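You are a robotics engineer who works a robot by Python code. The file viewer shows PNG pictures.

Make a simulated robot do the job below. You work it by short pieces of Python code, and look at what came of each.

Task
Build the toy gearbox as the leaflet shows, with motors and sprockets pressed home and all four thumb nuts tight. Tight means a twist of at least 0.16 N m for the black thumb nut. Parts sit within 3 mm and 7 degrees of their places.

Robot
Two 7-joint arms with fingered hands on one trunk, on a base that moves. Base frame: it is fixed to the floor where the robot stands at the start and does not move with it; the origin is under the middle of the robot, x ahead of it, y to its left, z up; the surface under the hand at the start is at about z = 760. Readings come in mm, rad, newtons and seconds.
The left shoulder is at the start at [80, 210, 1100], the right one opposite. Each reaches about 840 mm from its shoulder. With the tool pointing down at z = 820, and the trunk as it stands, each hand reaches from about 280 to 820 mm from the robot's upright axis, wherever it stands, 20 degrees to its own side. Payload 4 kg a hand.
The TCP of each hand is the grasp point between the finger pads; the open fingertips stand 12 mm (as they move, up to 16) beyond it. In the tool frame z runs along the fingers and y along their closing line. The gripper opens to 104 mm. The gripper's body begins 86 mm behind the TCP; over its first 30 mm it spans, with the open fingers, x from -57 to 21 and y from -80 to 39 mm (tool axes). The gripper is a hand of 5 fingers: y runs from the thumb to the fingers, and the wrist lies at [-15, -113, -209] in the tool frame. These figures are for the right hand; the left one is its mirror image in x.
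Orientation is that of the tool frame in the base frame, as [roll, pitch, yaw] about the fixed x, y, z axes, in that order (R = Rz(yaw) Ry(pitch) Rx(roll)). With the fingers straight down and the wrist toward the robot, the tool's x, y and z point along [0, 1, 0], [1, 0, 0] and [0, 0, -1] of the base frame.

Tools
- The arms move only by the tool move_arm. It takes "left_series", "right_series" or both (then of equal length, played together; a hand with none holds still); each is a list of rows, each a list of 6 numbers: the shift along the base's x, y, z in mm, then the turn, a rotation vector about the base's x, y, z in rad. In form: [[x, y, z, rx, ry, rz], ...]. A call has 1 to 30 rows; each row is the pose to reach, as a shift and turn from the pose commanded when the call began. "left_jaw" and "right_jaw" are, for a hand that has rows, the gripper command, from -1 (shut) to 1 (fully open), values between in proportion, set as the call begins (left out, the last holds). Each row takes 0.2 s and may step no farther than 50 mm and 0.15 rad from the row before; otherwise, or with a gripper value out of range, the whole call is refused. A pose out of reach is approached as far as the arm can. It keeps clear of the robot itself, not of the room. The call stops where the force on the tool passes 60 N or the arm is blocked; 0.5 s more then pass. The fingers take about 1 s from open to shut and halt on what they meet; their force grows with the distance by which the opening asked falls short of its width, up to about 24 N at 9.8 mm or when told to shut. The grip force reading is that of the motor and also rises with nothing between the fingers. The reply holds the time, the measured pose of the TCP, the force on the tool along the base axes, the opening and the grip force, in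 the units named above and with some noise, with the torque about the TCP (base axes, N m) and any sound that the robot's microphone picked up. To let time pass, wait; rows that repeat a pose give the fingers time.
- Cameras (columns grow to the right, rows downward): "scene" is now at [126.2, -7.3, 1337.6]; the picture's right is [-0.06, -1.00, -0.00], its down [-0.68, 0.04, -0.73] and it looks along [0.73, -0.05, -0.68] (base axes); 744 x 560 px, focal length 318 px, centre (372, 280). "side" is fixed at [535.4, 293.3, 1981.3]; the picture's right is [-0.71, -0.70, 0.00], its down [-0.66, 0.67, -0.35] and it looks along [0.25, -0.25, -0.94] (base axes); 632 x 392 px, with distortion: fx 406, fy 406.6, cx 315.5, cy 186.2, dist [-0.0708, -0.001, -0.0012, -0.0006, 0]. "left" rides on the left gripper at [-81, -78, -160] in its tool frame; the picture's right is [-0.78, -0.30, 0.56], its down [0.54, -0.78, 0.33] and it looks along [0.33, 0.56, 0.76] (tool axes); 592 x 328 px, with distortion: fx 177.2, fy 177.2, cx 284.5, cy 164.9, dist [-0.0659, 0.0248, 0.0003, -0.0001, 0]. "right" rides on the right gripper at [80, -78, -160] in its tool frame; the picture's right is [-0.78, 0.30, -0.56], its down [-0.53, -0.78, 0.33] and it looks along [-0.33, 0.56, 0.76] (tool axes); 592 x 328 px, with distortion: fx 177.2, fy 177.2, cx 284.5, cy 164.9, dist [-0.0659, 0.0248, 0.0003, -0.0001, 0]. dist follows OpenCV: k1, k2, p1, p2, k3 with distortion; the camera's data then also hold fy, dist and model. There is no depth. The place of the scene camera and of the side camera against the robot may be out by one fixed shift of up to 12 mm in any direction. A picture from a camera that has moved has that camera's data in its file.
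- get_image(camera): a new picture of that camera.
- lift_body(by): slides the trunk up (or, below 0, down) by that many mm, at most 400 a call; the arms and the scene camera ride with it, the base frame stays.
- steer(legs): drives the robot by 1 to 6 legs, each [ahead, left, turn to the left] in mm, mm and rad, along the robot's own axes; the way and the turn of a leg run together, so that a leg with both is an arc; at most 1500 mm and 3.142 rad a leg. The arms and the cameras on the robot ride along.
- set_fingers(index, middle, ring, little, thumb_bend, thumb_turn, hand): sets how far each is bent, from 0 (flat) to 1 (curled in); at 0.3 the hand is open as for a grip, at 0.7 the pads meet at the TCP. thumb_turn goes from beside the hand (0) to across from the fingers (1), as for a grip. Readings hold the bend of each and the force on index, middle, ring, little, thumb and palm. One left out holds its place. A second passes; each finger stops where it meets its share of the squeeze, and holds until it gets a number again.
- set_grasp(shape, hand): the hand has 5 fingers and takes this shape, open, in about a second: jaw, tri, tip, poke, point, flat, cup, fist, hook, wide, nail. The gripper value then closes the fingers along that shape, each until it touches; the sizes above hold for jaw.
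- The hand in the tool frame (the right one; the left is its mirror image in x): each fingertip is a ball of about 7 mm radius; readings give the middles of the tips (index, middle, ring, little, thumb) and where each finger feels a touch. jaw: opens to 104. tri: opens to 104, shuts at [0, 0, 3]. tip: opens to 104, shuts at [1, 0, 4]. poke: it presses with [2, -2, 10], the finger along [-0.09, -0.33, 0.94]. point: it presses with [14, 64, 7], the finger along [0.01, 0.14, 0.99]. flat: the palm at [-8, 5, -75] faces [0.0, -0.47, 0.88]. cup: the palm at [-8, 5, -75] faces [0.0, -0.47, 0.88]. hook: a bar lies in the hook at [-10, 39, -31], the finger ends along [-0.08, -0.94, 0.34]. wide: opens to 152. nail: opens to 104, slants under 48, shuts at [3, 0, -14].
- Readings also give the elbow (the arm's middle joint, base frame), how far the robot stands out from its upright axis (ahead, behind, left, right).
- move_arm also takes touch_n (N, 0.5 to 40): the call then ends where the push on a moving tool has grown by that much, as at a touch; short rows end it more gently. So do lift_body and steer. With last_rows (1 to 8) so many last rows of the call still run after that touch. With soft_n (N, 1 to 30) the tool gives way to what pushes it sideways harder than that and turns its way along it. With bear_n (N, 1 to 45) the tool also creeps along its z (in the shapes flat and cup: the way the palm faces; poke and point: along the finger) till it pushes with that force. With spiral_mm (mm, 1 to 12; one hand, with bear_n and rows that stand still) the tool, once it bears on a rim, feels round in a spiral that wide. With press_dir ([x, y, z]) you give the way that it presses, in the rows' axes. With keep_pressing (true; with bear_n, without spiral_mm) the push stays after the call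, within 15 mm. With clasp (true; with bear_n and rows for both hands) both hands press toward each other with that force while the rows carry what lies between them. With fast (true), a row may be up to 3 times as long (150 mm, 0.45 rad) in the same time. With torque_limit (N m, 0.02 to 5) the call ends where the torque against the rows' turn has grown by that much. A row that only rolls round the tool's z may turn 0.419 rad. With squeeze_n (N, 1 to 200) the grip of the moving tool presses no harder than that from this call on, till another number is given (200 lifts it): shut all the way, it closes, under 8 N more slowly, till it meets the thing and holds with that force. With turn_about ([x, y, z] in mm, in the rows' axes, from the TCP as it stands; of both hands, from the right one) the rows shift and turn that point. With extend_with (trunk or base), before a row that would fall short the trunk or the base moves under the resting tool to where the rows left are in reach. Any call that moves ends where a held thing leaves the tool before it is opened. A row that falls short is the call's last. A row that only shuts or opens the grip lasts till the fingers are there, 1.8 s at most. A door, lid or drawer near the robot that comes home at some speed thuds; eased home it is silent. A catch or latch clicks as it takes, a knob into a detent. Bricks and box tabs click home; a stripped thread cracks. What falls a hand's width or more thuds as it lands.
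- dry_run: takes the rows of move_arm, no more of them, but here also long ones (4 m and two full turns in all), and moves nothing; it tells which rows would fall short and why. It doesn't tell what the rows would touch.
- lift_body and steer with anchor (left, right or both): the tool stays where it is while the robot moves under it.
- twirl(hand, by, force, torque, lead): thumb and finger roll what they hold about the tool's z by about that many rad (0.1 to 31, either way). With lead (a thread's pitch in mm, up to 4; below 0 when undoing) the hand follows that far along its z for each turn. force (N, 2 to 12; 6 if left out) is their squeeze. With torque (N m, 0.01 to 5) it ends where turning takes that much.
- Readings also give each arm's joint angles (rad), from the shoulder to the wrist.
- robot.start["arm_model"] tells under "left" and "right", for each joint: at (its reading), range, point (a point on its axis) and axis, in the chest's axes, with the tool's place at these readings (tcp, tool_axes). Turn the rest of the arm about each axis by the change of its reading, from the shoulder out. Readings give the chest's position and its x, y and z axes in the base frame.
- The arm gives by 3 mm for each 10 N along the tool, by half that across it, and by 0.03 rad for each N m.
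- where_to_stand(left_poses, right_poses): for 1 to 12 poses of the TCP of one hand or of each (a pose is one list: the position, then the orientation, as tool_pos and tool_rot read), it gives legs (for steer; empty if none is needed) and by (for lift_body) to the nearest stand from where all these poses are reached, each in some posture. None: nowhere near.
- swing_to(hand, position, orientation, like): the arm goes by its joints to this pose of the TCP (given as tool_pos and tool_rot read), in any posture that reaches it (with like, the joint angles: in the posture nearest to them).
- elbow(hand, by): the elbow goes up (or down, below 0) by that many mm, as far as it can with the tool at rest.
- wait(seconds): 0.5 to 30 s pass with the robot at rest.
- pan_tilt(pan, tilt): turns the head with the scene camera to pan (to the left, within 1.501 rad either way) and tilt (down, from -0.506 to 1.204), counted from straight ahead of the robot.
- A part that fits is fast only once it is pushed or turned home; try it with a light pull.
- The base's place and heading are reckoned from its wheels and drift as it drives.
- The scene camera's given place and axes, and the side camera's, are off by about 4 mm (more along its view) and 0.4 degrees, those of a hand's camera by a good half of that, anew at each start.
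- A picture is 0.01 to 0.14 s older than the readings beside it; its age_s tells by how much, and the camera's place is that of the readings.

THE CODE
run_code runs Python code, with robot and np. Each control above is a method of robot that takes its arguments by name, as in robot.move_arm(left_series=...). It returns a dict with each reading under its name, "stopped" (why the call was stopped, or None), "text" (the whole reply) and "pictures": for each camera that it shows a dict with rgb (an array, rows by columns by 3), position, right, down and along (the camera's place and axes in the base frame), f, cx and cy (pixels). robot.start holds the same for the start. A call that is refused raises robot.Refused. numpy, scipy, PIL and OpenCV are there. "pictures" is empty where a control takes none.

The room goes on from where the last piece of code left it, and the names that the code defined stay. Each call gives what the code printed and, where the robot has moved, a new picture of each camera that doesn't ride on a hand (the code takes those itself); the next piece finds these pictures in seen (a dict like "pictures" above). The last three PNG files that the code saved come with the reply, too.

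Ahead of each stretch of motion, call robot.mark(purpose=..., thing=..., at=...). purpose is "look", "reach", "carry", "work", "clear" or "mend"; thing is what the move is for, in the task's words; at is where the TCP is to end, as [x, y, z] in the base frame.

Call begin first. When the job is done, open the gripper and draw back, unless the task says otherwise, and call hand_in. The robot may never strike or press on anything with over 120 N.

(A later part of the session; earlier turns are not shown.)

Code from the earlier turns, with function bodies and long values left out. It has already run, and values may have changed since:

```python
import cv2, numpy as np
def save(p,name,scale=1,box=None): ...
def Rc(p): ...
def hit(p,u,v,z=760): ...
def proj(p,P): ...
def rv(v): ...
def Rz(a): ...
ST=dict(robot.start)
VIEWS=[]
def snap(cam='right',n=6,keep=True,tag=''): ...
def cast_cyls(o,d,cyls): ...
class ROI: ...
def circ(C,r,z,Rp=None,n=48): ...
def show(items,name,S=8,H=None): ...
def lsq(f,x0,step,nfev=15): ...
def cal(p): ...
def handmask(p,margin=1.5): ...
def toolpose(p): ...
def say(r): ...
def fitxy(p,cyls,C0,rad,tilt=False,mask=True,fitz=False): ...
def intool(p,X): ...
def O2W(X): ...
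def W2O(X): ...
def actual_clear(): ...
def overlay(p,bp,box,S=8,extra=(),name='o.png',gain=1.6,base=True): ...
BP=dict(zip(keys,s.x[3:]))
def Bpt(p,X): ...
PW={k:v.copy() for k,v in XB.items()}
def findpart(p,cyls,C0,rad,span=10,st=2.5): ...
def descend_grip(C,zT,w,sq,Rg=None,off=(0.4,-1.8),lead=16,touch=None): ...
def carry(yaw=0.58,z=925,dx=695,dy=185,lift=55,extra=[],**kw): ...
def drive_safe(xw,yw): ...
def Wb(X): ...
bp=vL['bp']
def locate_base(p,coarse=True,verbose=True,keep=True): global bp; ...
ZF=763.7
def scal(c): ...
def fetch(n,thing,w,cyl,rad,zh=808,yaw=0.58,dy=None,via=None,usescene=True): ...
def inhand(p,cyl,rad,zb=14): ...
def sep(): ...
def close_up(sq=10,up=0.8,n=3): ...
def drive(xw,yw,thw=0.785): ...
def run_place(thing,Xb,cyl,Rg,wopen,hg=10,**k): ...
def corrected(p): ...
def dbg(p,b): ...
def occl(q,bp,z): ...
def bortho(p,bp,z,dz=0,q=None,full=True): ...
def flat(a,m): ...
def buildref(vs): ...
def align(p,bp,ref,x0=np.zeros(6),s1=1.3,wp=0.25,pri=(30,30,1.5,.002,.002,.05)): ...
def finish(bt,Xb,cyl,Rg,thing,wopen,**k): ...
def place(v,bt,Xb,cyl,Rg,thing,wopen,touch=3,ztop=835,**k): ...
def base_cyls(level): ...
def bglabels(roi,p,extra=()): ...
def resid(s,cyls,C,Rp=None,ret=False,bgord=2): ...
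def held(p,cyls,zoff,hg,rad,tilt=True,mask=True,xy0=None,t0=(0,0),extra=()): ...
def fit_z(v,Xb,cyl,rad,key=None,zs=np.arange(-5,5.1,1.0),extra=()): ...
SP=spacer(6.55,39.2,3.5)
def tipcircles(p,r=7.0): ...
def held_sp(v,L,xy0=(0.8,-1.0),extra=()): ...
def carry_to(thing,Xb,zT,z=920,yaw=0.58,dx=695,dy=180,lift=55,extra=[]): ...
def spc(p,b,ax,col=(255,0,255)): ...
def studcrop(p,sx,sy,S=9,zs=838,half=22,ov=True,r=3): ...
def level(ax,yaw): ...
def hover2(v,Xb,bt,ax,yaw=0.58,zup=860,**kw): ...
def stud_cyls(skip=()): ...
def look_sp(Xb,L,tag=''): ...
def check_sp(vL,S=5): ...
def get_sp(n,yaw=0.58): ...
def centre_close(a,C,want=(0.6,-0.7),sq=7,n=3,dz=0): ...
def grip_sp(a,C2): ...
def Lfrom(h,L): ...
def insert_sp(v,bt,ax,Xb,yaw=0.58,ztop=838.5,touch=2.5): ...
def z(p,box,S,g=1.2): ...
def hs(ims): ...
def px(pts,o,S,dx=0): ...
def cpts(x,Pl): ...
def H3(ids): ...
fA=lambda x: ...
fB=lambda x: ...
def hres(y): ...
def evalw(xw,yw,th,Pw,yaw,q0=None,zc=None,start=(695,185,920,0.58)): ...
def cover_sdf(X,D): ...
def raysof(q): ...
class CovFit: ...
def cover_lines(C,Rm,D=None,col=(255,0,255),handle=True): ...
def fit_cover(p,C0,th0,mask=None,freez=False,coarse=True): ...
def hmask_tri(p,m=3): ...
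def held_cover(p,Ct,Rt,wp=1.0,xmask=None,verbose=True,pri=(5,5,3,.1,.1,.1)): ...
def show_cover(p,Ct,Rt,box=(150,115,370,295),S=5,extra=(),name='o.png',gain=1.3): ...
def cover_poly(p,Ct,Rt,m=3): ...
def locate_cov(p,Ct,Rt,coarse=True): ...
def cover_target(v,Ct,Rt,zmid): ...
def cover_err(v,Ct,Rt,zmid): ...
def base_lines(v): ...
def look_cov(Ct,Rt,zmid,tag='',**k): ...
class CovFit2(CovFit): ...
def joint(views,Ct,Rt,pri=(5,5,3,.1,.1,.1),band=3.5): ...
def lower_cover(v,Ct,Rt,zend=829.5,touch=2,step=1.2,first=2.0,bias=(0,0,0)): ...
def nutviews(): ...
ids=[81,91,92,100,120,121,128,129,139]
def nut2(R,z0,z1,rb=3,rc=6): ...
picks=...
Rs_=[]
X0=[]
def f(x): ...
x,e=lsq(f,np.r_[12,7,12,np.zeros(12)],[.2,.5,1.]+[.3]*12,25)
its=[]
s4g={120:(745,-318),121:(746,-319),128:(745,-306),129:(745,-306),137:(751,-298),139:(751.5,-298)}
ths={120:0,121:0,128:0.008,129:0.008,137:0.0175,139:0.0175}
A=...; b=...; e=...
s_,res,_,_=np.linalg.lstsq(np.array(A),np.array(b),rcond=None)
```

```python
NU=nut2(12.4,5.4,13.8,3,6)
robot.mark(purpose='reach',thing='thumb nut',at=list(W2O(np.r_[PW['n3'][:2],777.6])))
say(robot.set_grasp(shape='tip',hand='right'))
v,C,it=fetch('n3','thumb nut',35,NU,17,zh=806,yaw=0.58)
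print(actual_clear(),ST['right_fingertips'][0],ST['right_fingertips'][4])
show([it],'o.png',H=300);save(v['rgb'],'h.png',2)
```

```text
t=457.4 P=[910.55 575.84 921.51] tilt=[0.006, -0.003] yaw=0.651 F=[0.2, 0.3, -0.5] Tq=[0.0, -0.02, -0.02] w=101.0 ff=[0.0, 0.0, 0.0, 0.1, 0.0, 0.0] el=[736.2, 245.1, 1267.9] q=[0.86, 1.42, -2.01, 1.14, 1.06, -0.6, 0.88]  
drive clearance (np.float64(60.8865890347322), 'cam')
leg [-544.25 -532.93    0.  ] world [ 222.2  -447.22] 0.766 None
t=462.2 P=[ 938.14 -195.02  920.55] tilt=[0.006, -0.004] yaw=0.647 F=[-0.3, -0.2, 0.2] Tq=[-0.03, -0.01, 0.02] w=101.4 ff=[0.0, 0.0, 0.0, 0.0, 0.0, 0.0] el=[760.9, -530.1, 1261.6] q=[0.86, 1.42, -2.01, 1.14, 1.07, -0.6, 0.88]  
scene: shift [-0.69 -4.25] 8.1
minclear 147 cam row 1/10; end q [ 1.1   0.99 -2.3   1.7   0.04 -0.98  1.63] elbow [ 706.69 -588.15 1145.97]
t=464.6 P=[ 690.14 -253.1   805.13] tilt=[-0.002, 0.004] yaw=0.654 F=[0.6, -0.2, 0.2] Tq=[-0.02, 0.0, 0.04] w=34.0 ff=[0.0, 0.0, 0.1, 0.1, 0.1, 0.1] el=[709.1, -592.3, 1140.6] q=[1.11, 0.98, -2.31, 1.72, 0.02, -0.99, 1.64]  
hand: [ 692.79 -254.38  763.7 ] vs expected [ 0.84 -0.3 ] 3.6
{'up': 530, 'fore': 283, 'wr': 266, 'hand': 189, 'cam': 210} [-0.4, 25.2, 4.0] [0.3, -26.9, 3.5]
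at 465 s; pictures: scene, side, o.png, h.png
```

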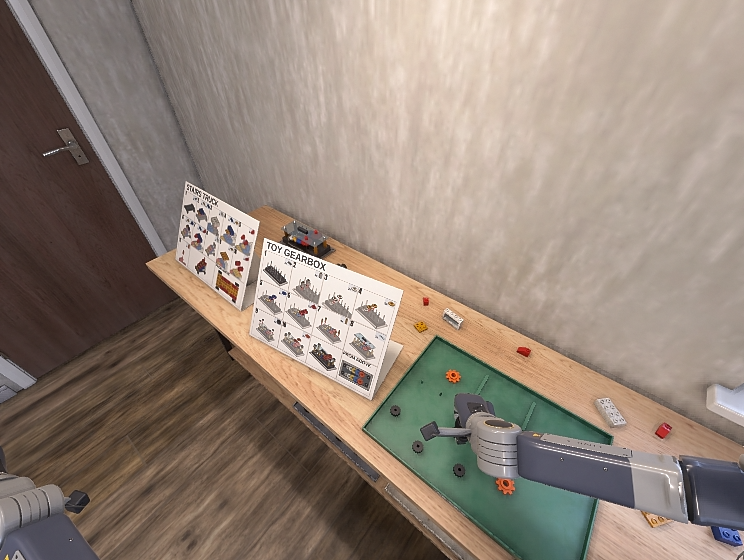

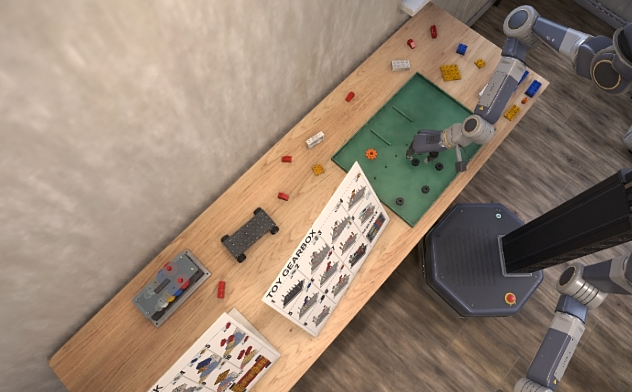

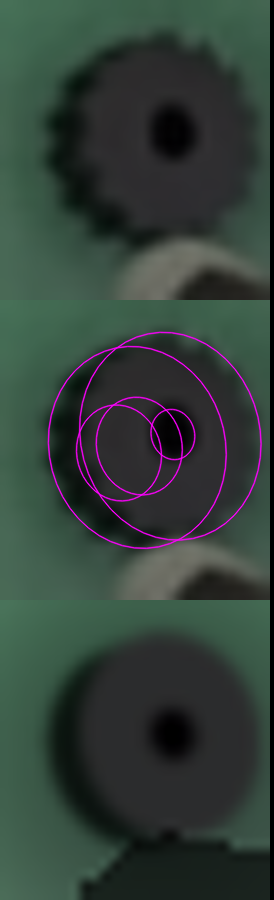

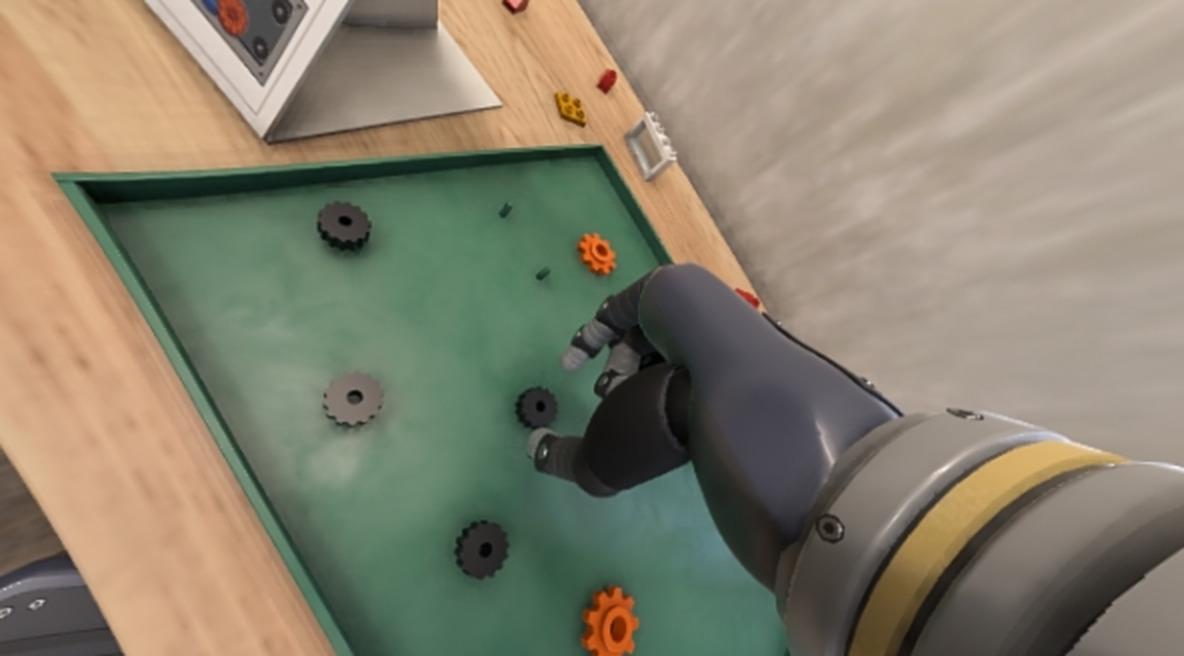

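```python
for n in ('n1','n2','n4'):
    Cn,_,e,_=findpart(v,NU,np.r_[W2O(PW[n])[:2],ZF],17,span=7.5);print(n,O2W(Cn),PW[n],round(e,1));PW[n][:2]=O2W(Cn)[:2]
print('front rim',O2W(hit(cal(v),110,232,775)),O2W(hit(cal(v),166,320,775)),'left rim',O2W(hit(cal(v),150,80,775)))
vN0=v
a=descend_grip(C,777.7,35,10,off=(0.6,-0.7),lead=16)
C2,_,e,it2=fitxy(a,NU,C,17);print('in tool',intool(a,C2),e)
overlay(a,bp,(245,165,320,240),10,tipcircles(a)+[(circ(C2,12.4,z_),(255,0,255)) for z_ in (5.4,13.8)]+[(circ(C2,3,13.8),(255,0,255))],gain=1.7,base=False);
```

```text
n1 [ 622.15 -161.93  763.7 ] [ 624.09 -163.89  779.69] 8.5
n2 [ 588.97 -249.77  763.7 ] [ 589.95 -250.72  780.57] 9.0
n4 [ 606.61 -344.18  763.7 ] [ 606.77 -342.75  781.9 ] 4.9
front rim [ 539.14 -252.06  775.  ] [ 543.9  -331.74  775.  ] left rim [ 616.79 -120.83  775.  ]
t=465.7 P=[ 696.04 -255.55  777.83] tilt=[0.006, -0.004] yaw=0.655 F=[-0.8, 0.3, -0.3] Tq=[0.03, 0.02, -0.03] w=34.0 ff=[0.0, 0.0, 0.0, 0.0, 0.1, 0.0] el=[701.3, -581.4, 1132.0] q=[1.1, 0.93, -2.33, 1.62, -0.03, -0.93, 1.66]  
[-0.4, 25.2, 4.0] [0.3, -26.9, 3.5] part in tool [ 3.01 -1.9  14.1 ]
in tool [ 1.76 -1.52 14.11] 4.459736869535246
at 466 s; pictures: scene, side, o.png
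```

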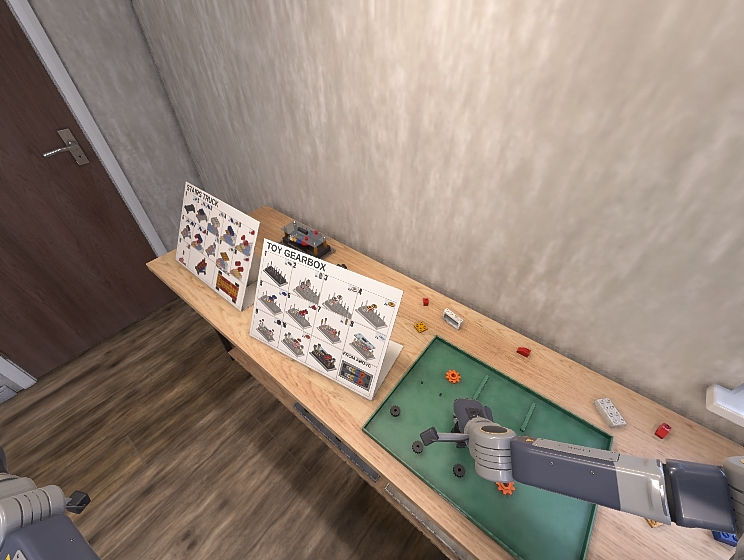

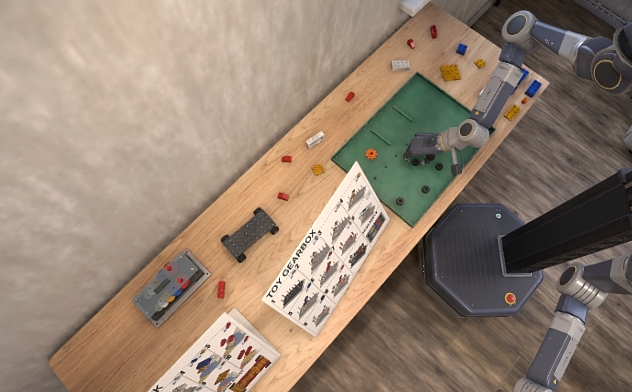

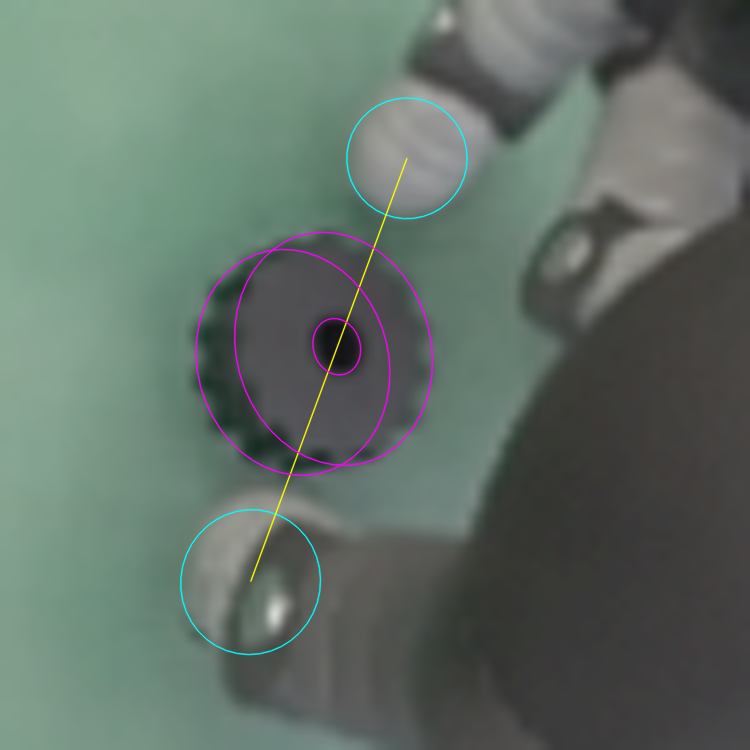

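```python
def nutlines(C,Rp=None,col=(255,0,255)): return [(circ(C,12.4,z_,Rp),col) for z_ in (5.4,13.8)]+[(circ(C,3,13.8,Rp),col)]
def grip_nut(a,C2):
    h=centre_close(a,C2,want=(0.5,-0.8),sq=7.5,n=4)
    C3,Rp,e,it=fitxy(h,NU,C2,17,tilt=True);b=intool(h,C3);print('bottom in tool',b,'axis',toolpose(h)[1].T@Rp[:,2],e,'moved',C3-C2)
    C4,_,e,it=fitxy(h,NU,C2,17);b4=intool(h,C4);print('no tilt',b4,e)
    overlay(h,bp,(245,165,320,240),8,tipcircles(h)+nutlines(C3,Rp),gain=1.7,base=False)
    return h,b4
h,bN=grip_nut(a,C2)
```

```text
shift [-1.34  0.56  0.  ]
t=467.0 P=[ 694.09 -254.88  778.68] tilt=[0.004, -0.005] yaw=0.655 F=[-0.4, 0.3, 0.4] Tq=[0.01, 0.0, -0.01] w=21.8 ff=[6.1, 0.0, 0.0, 0.0, 6.1, 0.0] el=[701.9, -584.8, 1130.1] q=[1.09, 0.93, -2.33, 1.62, -0.03, -0.94, 1.66]  
[0.2, 18.4, 4.3] [0.2, -17.7, 2.2] sep 36.1 [[0.7, 13.0, 4.6], None, None, None, [0.9, -11.0, 2.0]]
bottom in tool [ 0.36  0.9  14.97] axis [-0.    0.06 -1.  ] 3.03354071648409 moved [0.79 1.02 0.  ]
no tilt [ 0.36  1.67 14.97] 3.050181899860107
at 467 s; pictures: scene, side, o.png
```

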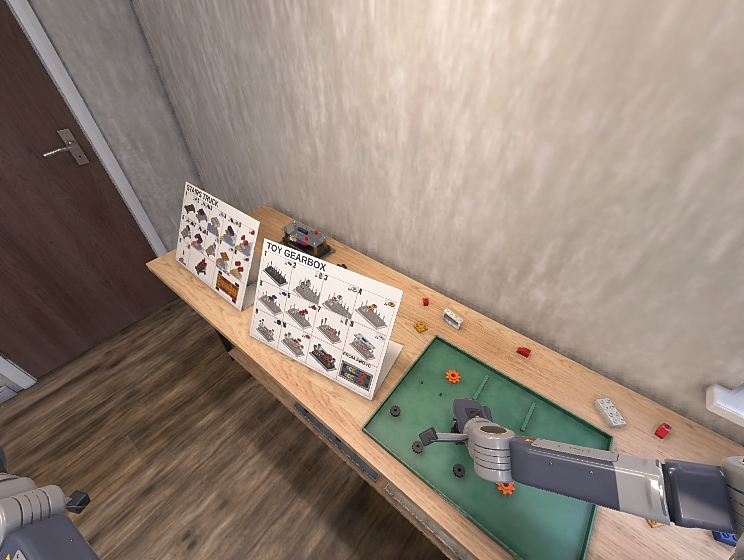

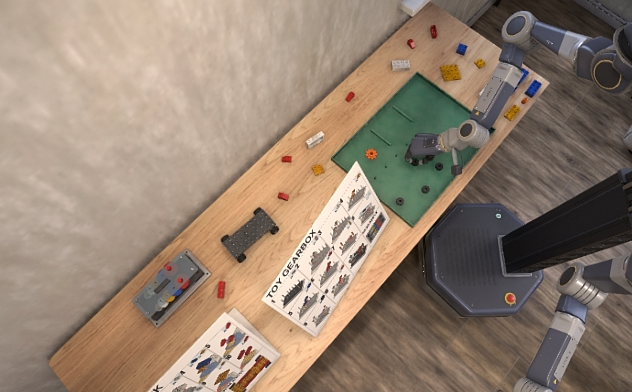

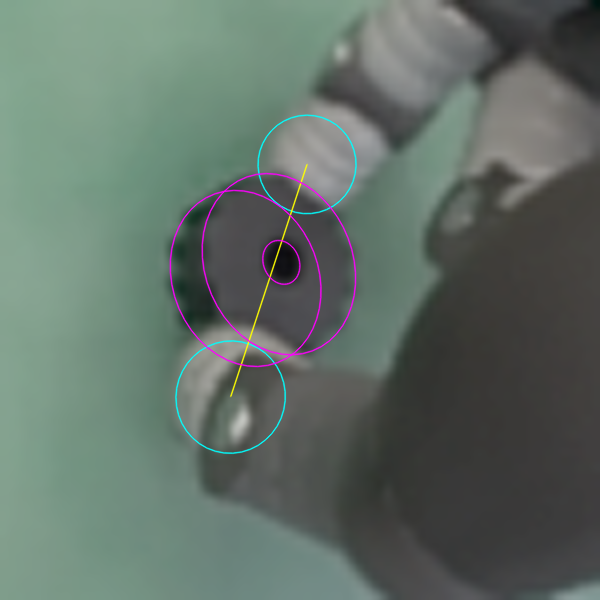

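```python
def base_bg(roi,p,extra=()):
    """background labels with the cover on"""
    q=corrected(p);o=Rz(-p['bp'][2])@(q['position']-np.r_[p['bp'][:2],0]);d=roi.dc@Rc(q)@Rz(p['bp'][2])
    cy=[(24.9*sx,83.8*sy,3,833,839.5,[],200) for sx in(1,-1) for sy in(1,-1)]+[(25*sx,BP['y3'],6,833,845,[],210) for sx in(1,-1)]+list(extra)
    t,lab,_,_=cast_cyls(o,d,cy);lab=lab//10
    at=lambda z:o+d*((z-o[2])/d[:,2])[:,None]
    X=at(832);cov=(np.abs(X[:,0])<37.6)&(np.abs(X[:,1])<95.4);l2=np.zeros(len(d),int)
    for z,hx,hy,L in((791,41,93,1),(780,41,93,1),(770,41,93,1),(770,55,106.5,2),(761,100,400,3)):
        X=at(z);l2[(l2==0)&(np.abs(X[:,0])<hx)&(np.abs(X[:,1])<hy)]=L
    lab=np.where(lab>0,lab,l2+5*cov);roi.bgl=[(lab==L) for L in np.unique(lab)]
def held_part(p,cyl,zb,hg,rad,tilt=True,xy0=None,extra=()):
    P,R=toolpose(p);mid=(p['tips'][0]+p['tips'][4])/2;x0=mid[:2]+[0.3,0] if xy0 is None else xy0;G=P+R@np.array([x0[0],x0[1],zb-hg])
    roi=ROI(cal(p),G+[0,0,0],rad,mask=handmask(p,0.5))
    if 'bp' in p: base_bg(roi,p,extra)
    def mk(x):
        Rp=rv([x[2],x[3],0]) if tilt else np.eye(3);return np.r_[x[:2],G[2]]-Rp@[0,0,hg],Rp
    x,e=lsq(lambda x:roi.resid(cyl,*mk(x)),[G[0],G[1],0,0][:4 if tilt else 2],[.3,.3,.02,.02][:4 if tilt else 2],25);C,Rp=mk(x)
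    print('held: grip pt',intool(p,np.r_[x[:2],G[2]]),'tips mid',mid,'bottom',intool(p,C),'axis tool',np.round(R.T@Rp[:,2],3).tolist(),'rms',round(e,1))
    return intool(p,C),R.T@Rp[:,2],(roi,cyl,C,Rp)
def carry_nut(Xb,zb,extra=[],dx=695,thing='thumb nut',cyl=None,rad=17,hg=11):
    cyl=cyl or NU
    T=Wb(Xb);robot.mark(purpose='carry',thing=thing,at=list(W2O([T[0],T[1],Xb[2]+zb])))
    carry(z=915,pre=2,dx=dx,lift=55,extra=extra);print(ST['right_fingertips'][0],ST['right_fingertips'][4],ST['right_touch']);assert min(ST['right_finger forces'][0],ST['right_finger forces'][4])>1
    v0=snap(n=12,tag=thing+' carried');r0=held_part(v0,cyl,zb,hg,rad)
    drive_safe(245,T[1]-180);print(ST['right_fingertips'][0],ST['right_fingertips'][4],ST['right_touch'])
    v=snap(n=12,tag='base '+thing);locate_base(v);r1=held_part(v,cyl,zb,hg,rad)
    show([r0[2],r1[2]],'o.png',H=260);return v0,v,r0,r1
Xb=[24.9,83.8,833.2];ZN=14.5
v0,v,r0,r1=carry_nut(Xb,ZN)
```

```text
minclear 144 cam row 7/10; end q [ 0.83  1.42 -2.04  1.11  1.09 -0.57  0.87] elbow [ 760.12 -523.03 1264.91]
t=469.8 P=[ 931.98 -195.69  912.81] tilt=[-0.003, 0.001] yaw=0.656 F=[-0.7, 1.0, -0.5] Tq=[-0.02, 0.05, 0.0] w=20.9 ff=[6.7, 0.0, 0.1, 0.0, 6.6, 0.1] el=[761.2, -530.8, 1263.1] q=[0.86, 1.41, -2.03, 1.15, 1.06, -0.58, 0.89]  
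[0.2, 18.4, 4.3] [0.2, -17.7, 2.2] [[-0.4, 13.4, 3.9], None, None, None, [1.3, -11.2, 3.6]]
held: grip pt [0.87 0.88 3.5 ] tips mid [0.2  0.35 3.25] bottom [ 1.66  0.54 14.47] axis tool [-0.072, 0.031, -0.997] rms 8.2
drive clearance (np.float64(41.91250795708838), 'cam')
leg [607.82 597.38   0.02] world [227.04 401.1 ] 0.784 None
t=474.7 P=[869.94 657.13 913.29] tilt=[-0.005, -0.001] yaw=0.665 F=[0.4, 1.1, 0.0] Tq=[-0.02, -0.02, 0.01] w=20.9 ff=[6.6, 0.1, 0.0, 0.0, 6.6, 0.1] el=[705.3, 319.1, 1262.9] q=[0.86, 1.41, -2.03, 1.14, 1.05, -0.58, 0.91]  
[0.2, 18.4, 4.3] [0.2, -17.7, 2.2] [[-0.4, 12.9, 3.4], None, None, None, [1.2, -9.9, 3.0]]
base: shift [-1.04  6.28] dth 0.0042 dz 0.04 tilt [-0.08 -0.64] corr 0.952
held: grip pt [0.85 1.03 3.5 ] tips mid [0.2  0.35 3.25] bottom [ 1.86  0.42 14.43] axis tool [-0.092, 0.056, -0.994] rms 7.1
at 475 s; pictures: scene, side, o.png
```

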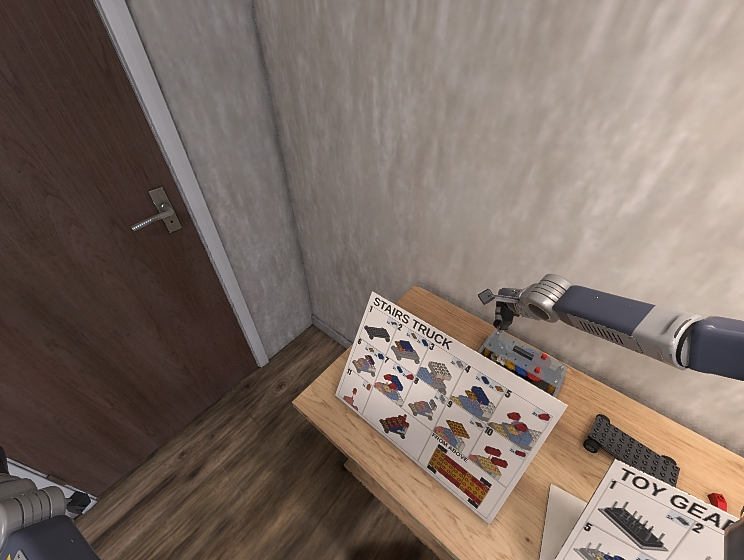

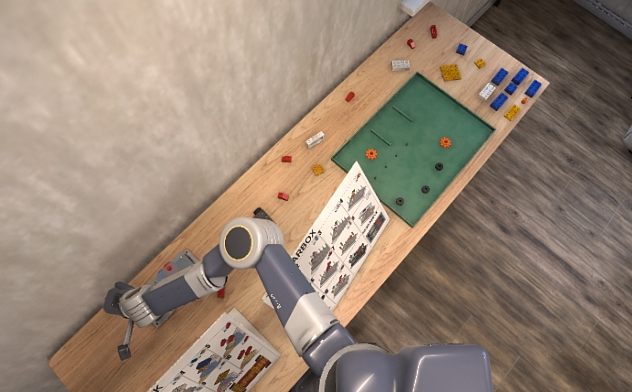

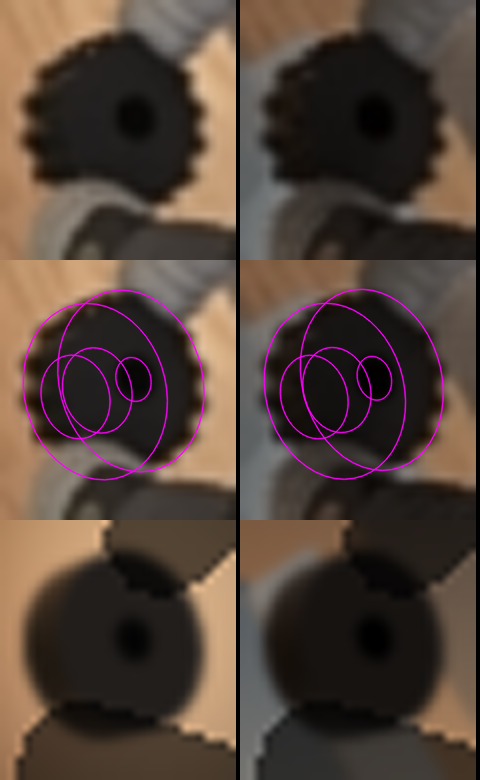

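```python
ra=held_part(a,NU,14.3,11,17,xy0=[1.7,-1.5]);rh=held_part(h,NU,ZN,11,17);rv_=held_part(vN0,NU,41.4,11,17,xy0=intool(vN0,C)[:2])
save(hs([z(p,(258,183,294,219),10,2.2) for p in (a,h,v0,v)]),'o.png')
```

```text
held: grip pt [ 1.63 -1.43  3.3 ] tips mid [-0.05 -0.85  3.75] bottom [ 1.98 -1.4  14.3 ] axis tool [-0.032, -0.002, -0.999] rms 4.7
held: grip pt [0.55 1.41 3.5 ] tips mid [0.2  0.35 3.25] bottom [ 0.77  1.22 14.5 ] axis tool [-0.02, 0.017, -1.0] rms 4.0
held: grip pt [-2.66  1.26 30.4 ] tips mid [-0.05 -0.85  3.75] bottom [-2.25  0.87 41.39] axis tool [-0.037, 0.036, -0.999] rms 4.2
at 475 s; pictures: o.png
```

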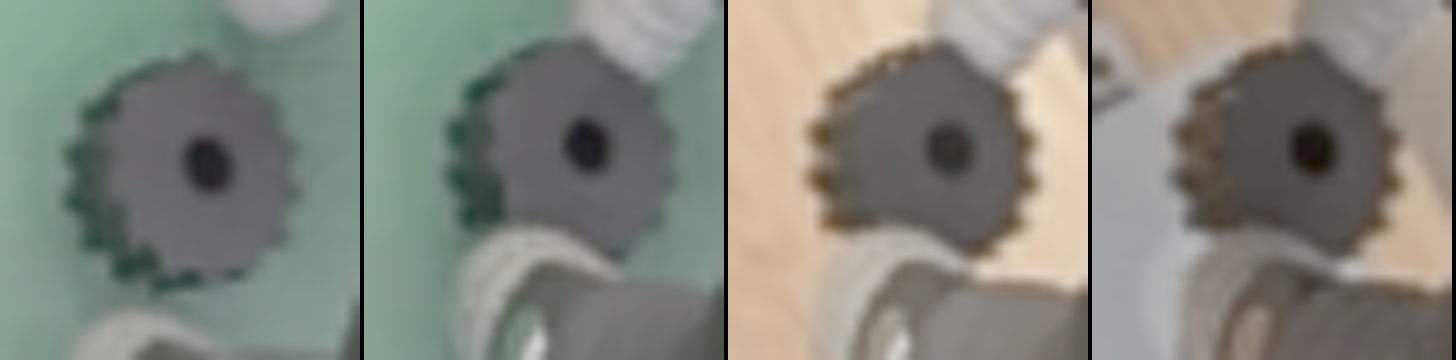

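```python
NUTS=set()
def nut_cyls(): return [(24.9*sx,83.8*sy,12.4,838.6,847,[],220) for sx,sy in NUTS]
def look_nut(Xb,zb,ax,tag='',cyl=None,rad=17,hg=11,lines=None):
    v=snap(n=12,tag=tag);locate_base(v,False)
    b,_,it=held_part(v,cyl or NU,zb,hg,rad,tilt=False,extra=nut_cyls());P,R=toolpose(v)
    g=intool(v,P+R@b+[0,0,hg]);bt=g-np.array(ax)*hg/abs(ax[2]);Cb=P+R@bt;print('target - part',Bpt(v,Xb)-Cb)
    ex=(lines or nutlines)(P+R@b)+[(circ(Cb,3,0),(255,0,0))]+[(circ(Bpt(v,[Xb[0],Xb[1],z_]),3,0),(0,255,0)) for z_ in (833.2,839)]
    save(hs([overlay(v,bp,(235,170,305,245),8,e_,name=None,gain=1.8,base=False) for e_ in ([],ex)]),'o.png');return v,bt
axN=np.array([-0.01,0.025,-1.]);bt=np.array([0.9,0.7,14.5])
hover2(v,[Xb[0],Xb[1],845],bt,axN,zup=860)
v,bt=look_nut([Xb[0],Xb[1],839.5],ZN,axN,'nut hover')
```

```text
minclear 75 cam row 0/5; end q [ 0.74  1.26 -2.03  0.81  1.16 -0.44  0.71] elbow [ 695.29  352.88 1221.6 ]
t=476.3 P=[908.14 658.92 859.49] tilt=[0.023, 0.008] yaw=0.658 F=[1.1, 0.8, 1.1] Tq=[-0.02, 0.02, 0.0] w=20.9 ff=[6.6, 0.1, 0.0, 0.0, 6.6, 0.1] el=[695.4, 349.4, 1225.3] q=[0.76, 1.28, -2.04, 0.84, 1.13, -0.44, 0.74]  
{'up': 145, 'fore': 85, 'wr': 84, 'hand': 104, 'cam': 94}
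base: shift [0.48 0.66] dth 0.0004 dz 0.36 tilt [-0.86  0.15] corr 0.961
held: grip pt [1.1  0.75 3.5 ] tips mid [0.2  0.35 3.25] bottom [ 1.19  0.5  14.5 ] axis tool [-0.008, 0.023, -1.0] rms 7.1
target - part [ 1.02  1.08 -5.21]
at 476 s; pictures: scene, side, o.png
```

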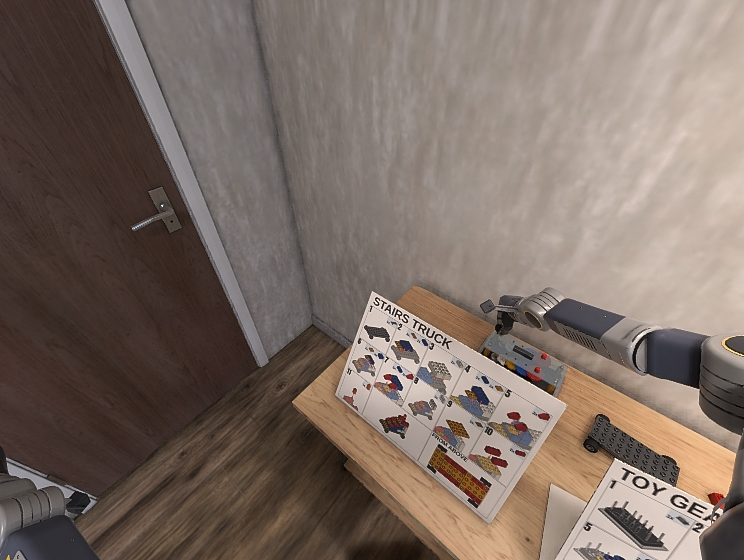

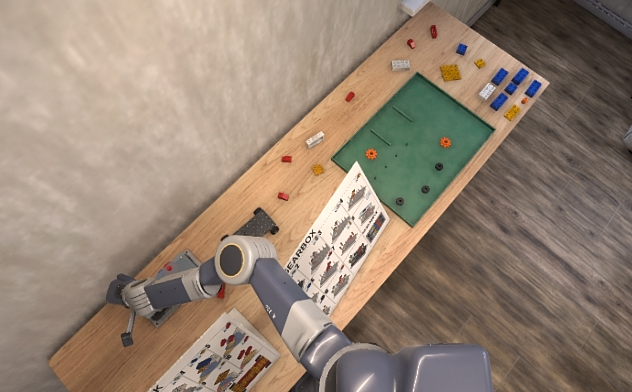

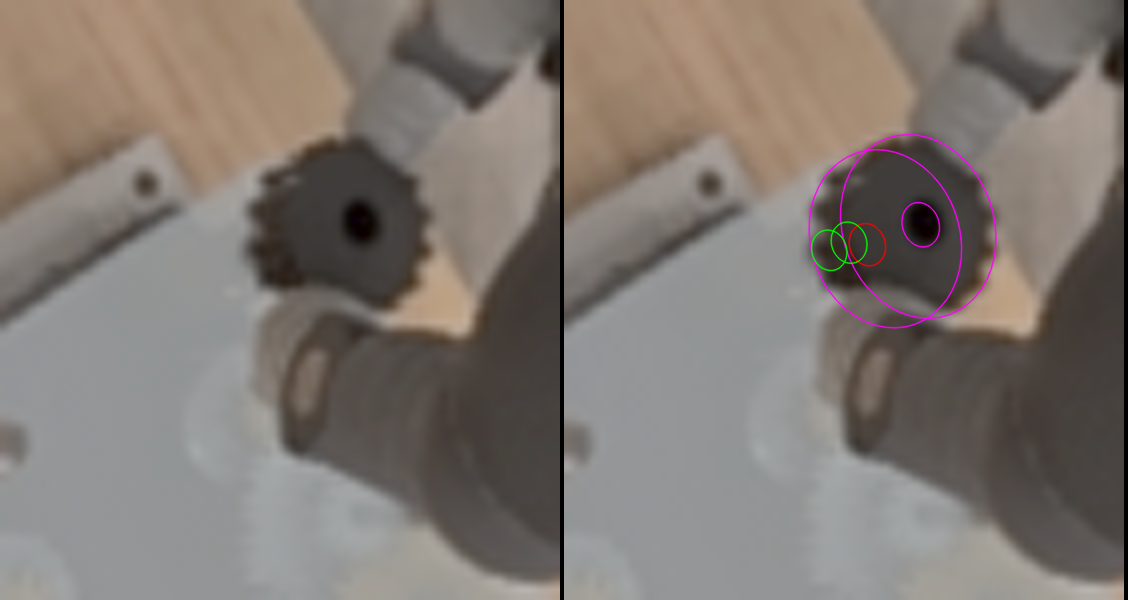

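```python
bt=np.array([0.8,0.75,14.5])
def seat_nut(v,bt,Xb,touch=1.5,thing='thumb nut'):
    P,R=toolpose(v);d=Bpt(v,[Xb[0],Xb[1],839.5])-(P+R@bt);print('d',d)
    robot.mark(purpose='carry',thing=thing,at=list(P+d-[0,0,1.5]))
    zs=[d[2]*0.25,d[2]*0.45]+list(np.arange(min(d[2]+2,d[2]*0.45-0.5),d[2]-7,-0.6))
    r=say(robot.move_arm(right_series=[[float(d[0]),float(d[1]),float(z_),0,0,0] for z_ in zs][:30],touch_n=touch))
    v2=snap(n=12,tag='nut on');locate_base(v2,False);P,R=toolpose(v2);print('axis err / bottom z',(Bpt(v2,[Xb[0],Xb[1],0])-(P+R@bt))*[1,1,-1],ST['right_touch'])
    return v2
v2=seat_nut(v,bt,Xb)
save(hs([z(p,(245,175,305,235),9,2) for p in (v,v2)]),'o.png')
```

```text
d [ 0.56  1.24 -5.22]
t=479.7 P=[911.27 658.2  850.66] tilt=[0.023, 0.008] yaw=0.656 F=[0.1, -1.3, -0.2] Tq=[-0.02, -0.02, 0.0] w=20.9 ff=[6.2, 0.1, 0.0, 0.1, 6.5, 0.0] el=[694.7, 350.7, 1214.8] q=[0.74, 1.25, -2.03, 0.8, 1.14, -0.43, 0.72] STOP:stopped in row 14 (right hand): the force on the tool changed by as much as was asked; the commanded pose now lies on the row's line, as far along as the tool got stopped in row 14 (right hand): the force on the tool changed by as much as was asked; the commanded pose now lies on the row's line, as far along as the tool got
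base: shift [ 1.79 -2.02] dth -0.0004 dz 0.79 tilt [-0.85 -0.19] corr 0.962
axis err / bottom z [ -0.6   -0.77 835.46] [[0.6, 13.1, 4.0], None, None, None, [-0.3, -10.2, 2.9]]
at 480 s; pictures: scene, side, o.png
```

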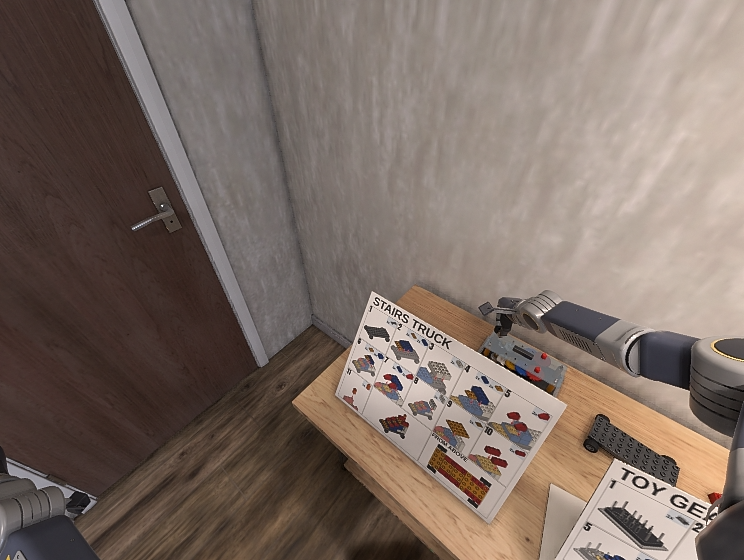

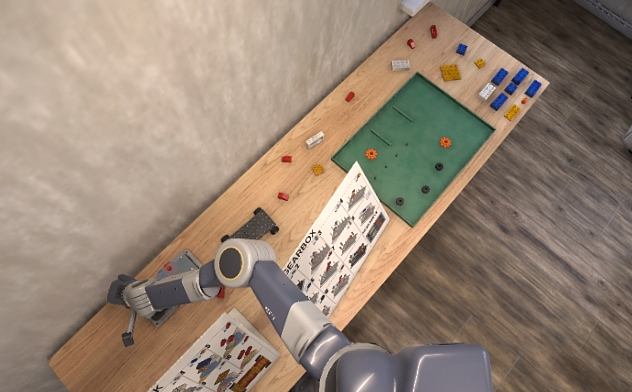

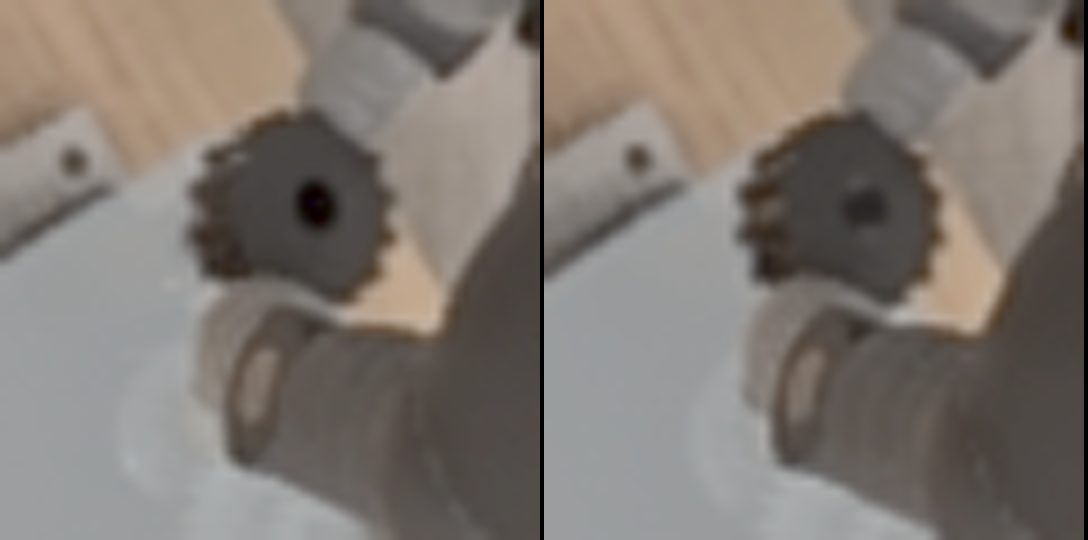

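```python
save(z(v0,(0,150,260,328),4,1.2),'h.png')
cS=snap('scene',n=16,keep=False);c=scal(cS);uv=proj(c,Bpt(v2,[24.9,83.8,840]))[0].astype(int)
save(z(cS,(uv[0]-25,uv[1]-25,uv[0]+35,uv[1]+25),14,1.6),'o.png')
```

```text
at 480 s; pictures: h.png, o.png
```

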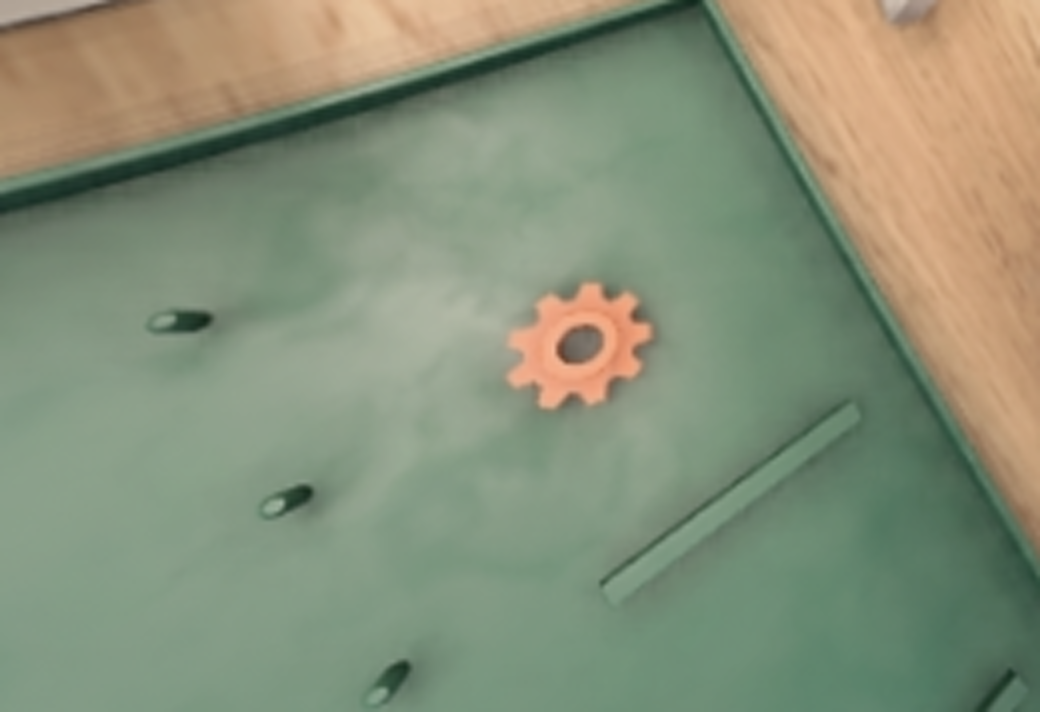

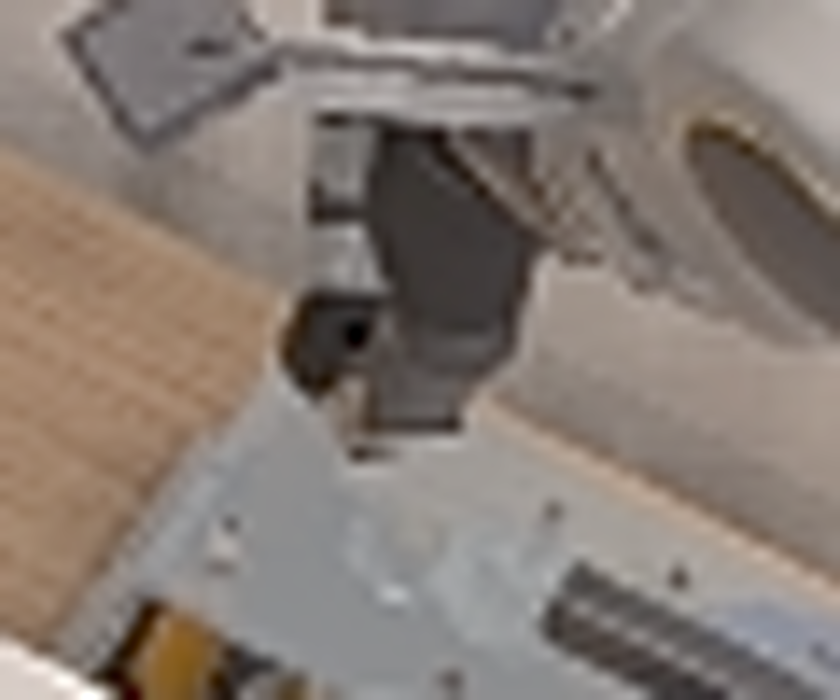

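```python
sd=snap('side',n=20,keep=False);save(z(sd,(370,130,460,215),10,1.3),'o.png')
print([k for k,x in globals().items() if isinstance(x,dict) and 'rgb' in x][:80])
for i in (0,2,6,14,25): print(i,VIEWS[i]['position'])
save(np.vstack([np.hstack([VIEWS[i]['rgb'] for i in pr]) for pr in ((0,2),(6,14),(28,46))]),'h.png')
```

```text
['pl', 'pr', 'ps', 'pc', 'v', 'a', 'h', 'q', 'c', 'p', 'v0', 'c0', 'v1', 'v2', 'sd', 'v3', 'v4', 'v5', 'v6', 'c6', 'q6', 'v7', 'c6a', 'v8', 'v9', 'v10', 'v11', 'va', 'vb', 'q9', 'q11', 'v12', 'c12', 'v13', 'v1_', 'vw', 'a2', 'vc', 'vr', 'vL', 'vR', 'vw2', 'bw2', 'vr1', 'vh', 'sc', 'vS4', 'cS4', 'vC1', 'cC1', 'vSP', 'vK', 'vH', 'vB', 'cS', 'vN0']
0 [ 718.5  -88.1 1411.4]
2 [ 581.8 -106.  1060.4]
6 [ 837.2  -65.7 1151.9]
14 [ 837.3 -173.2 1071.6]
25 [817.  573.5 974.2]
at 480 s; pictures: o.png, h.png
```

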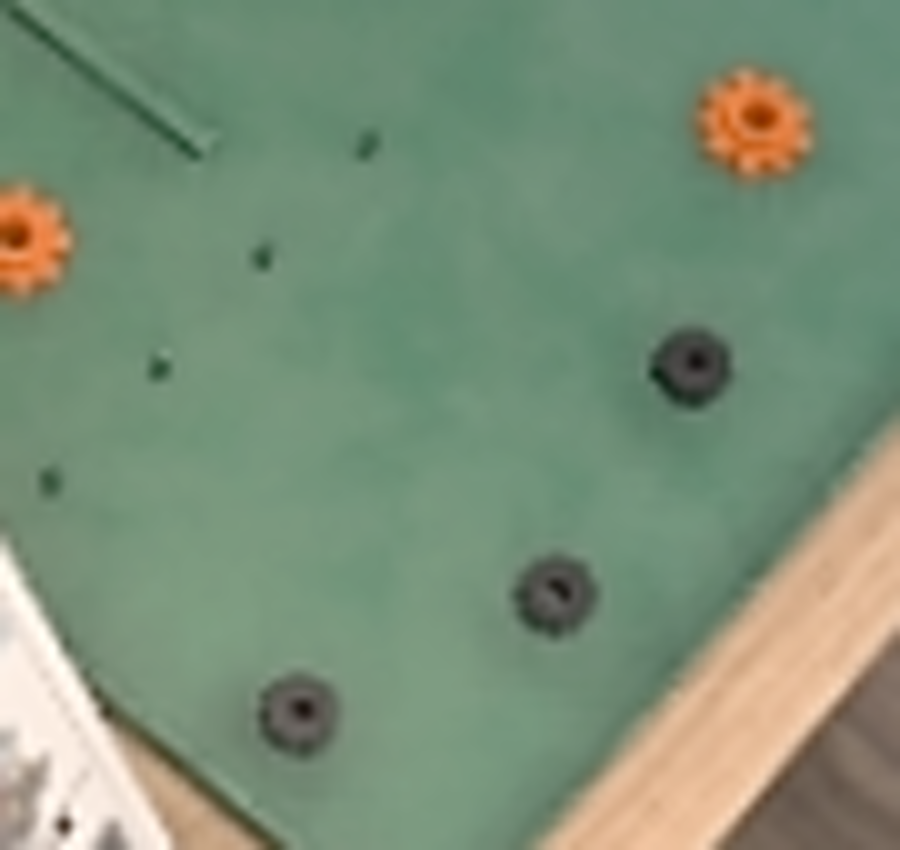

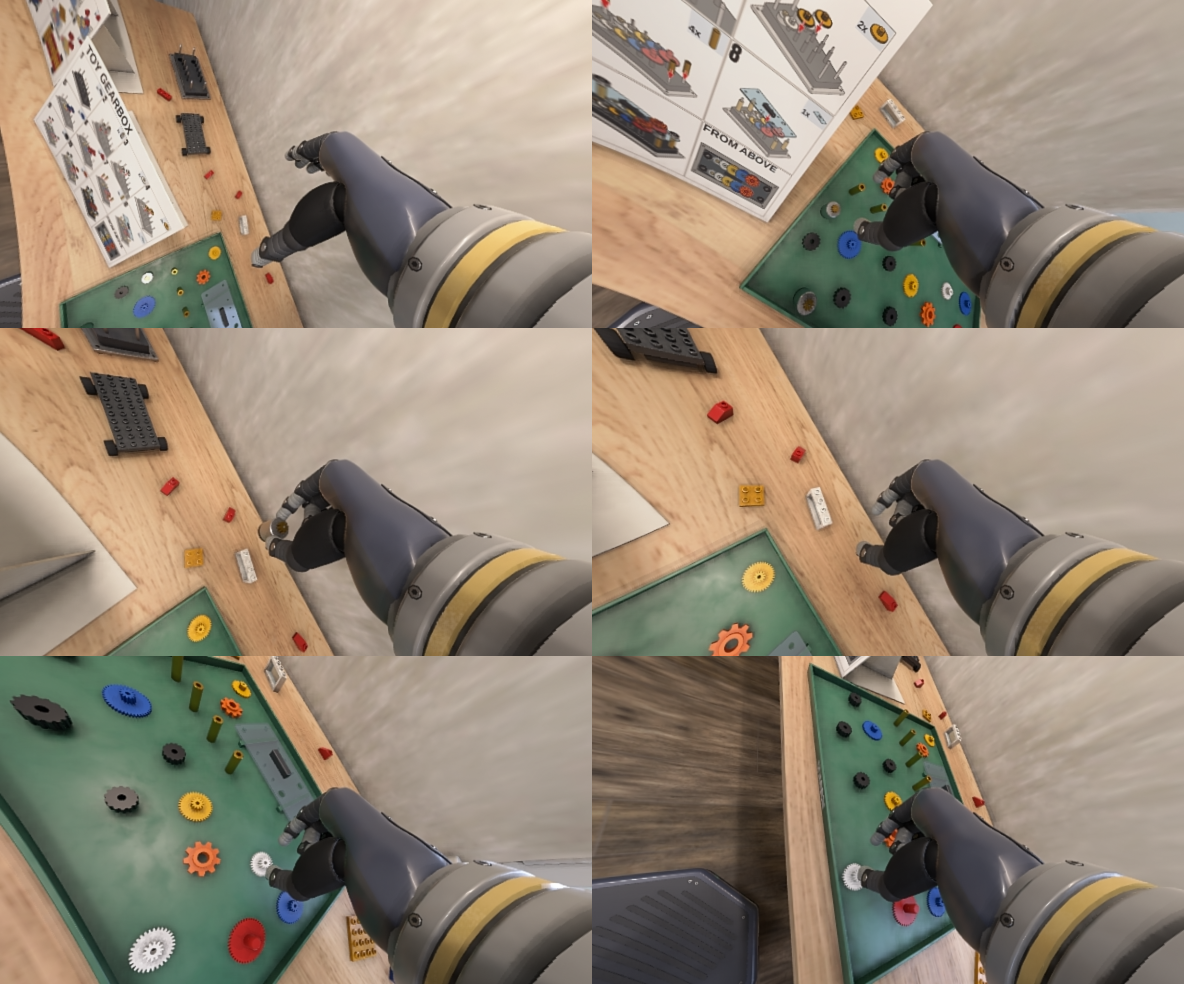

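```python
save(hs([z(VIEWS[46],(238,30,310,140),7,1.9),z(VIEWS[28],(155,80,195,115),10,1.9),z(VIEWS[2],(0,70,100,170),6,1.6)]),'o.png')
```

```text
at 480 s; pictures: o.png
```

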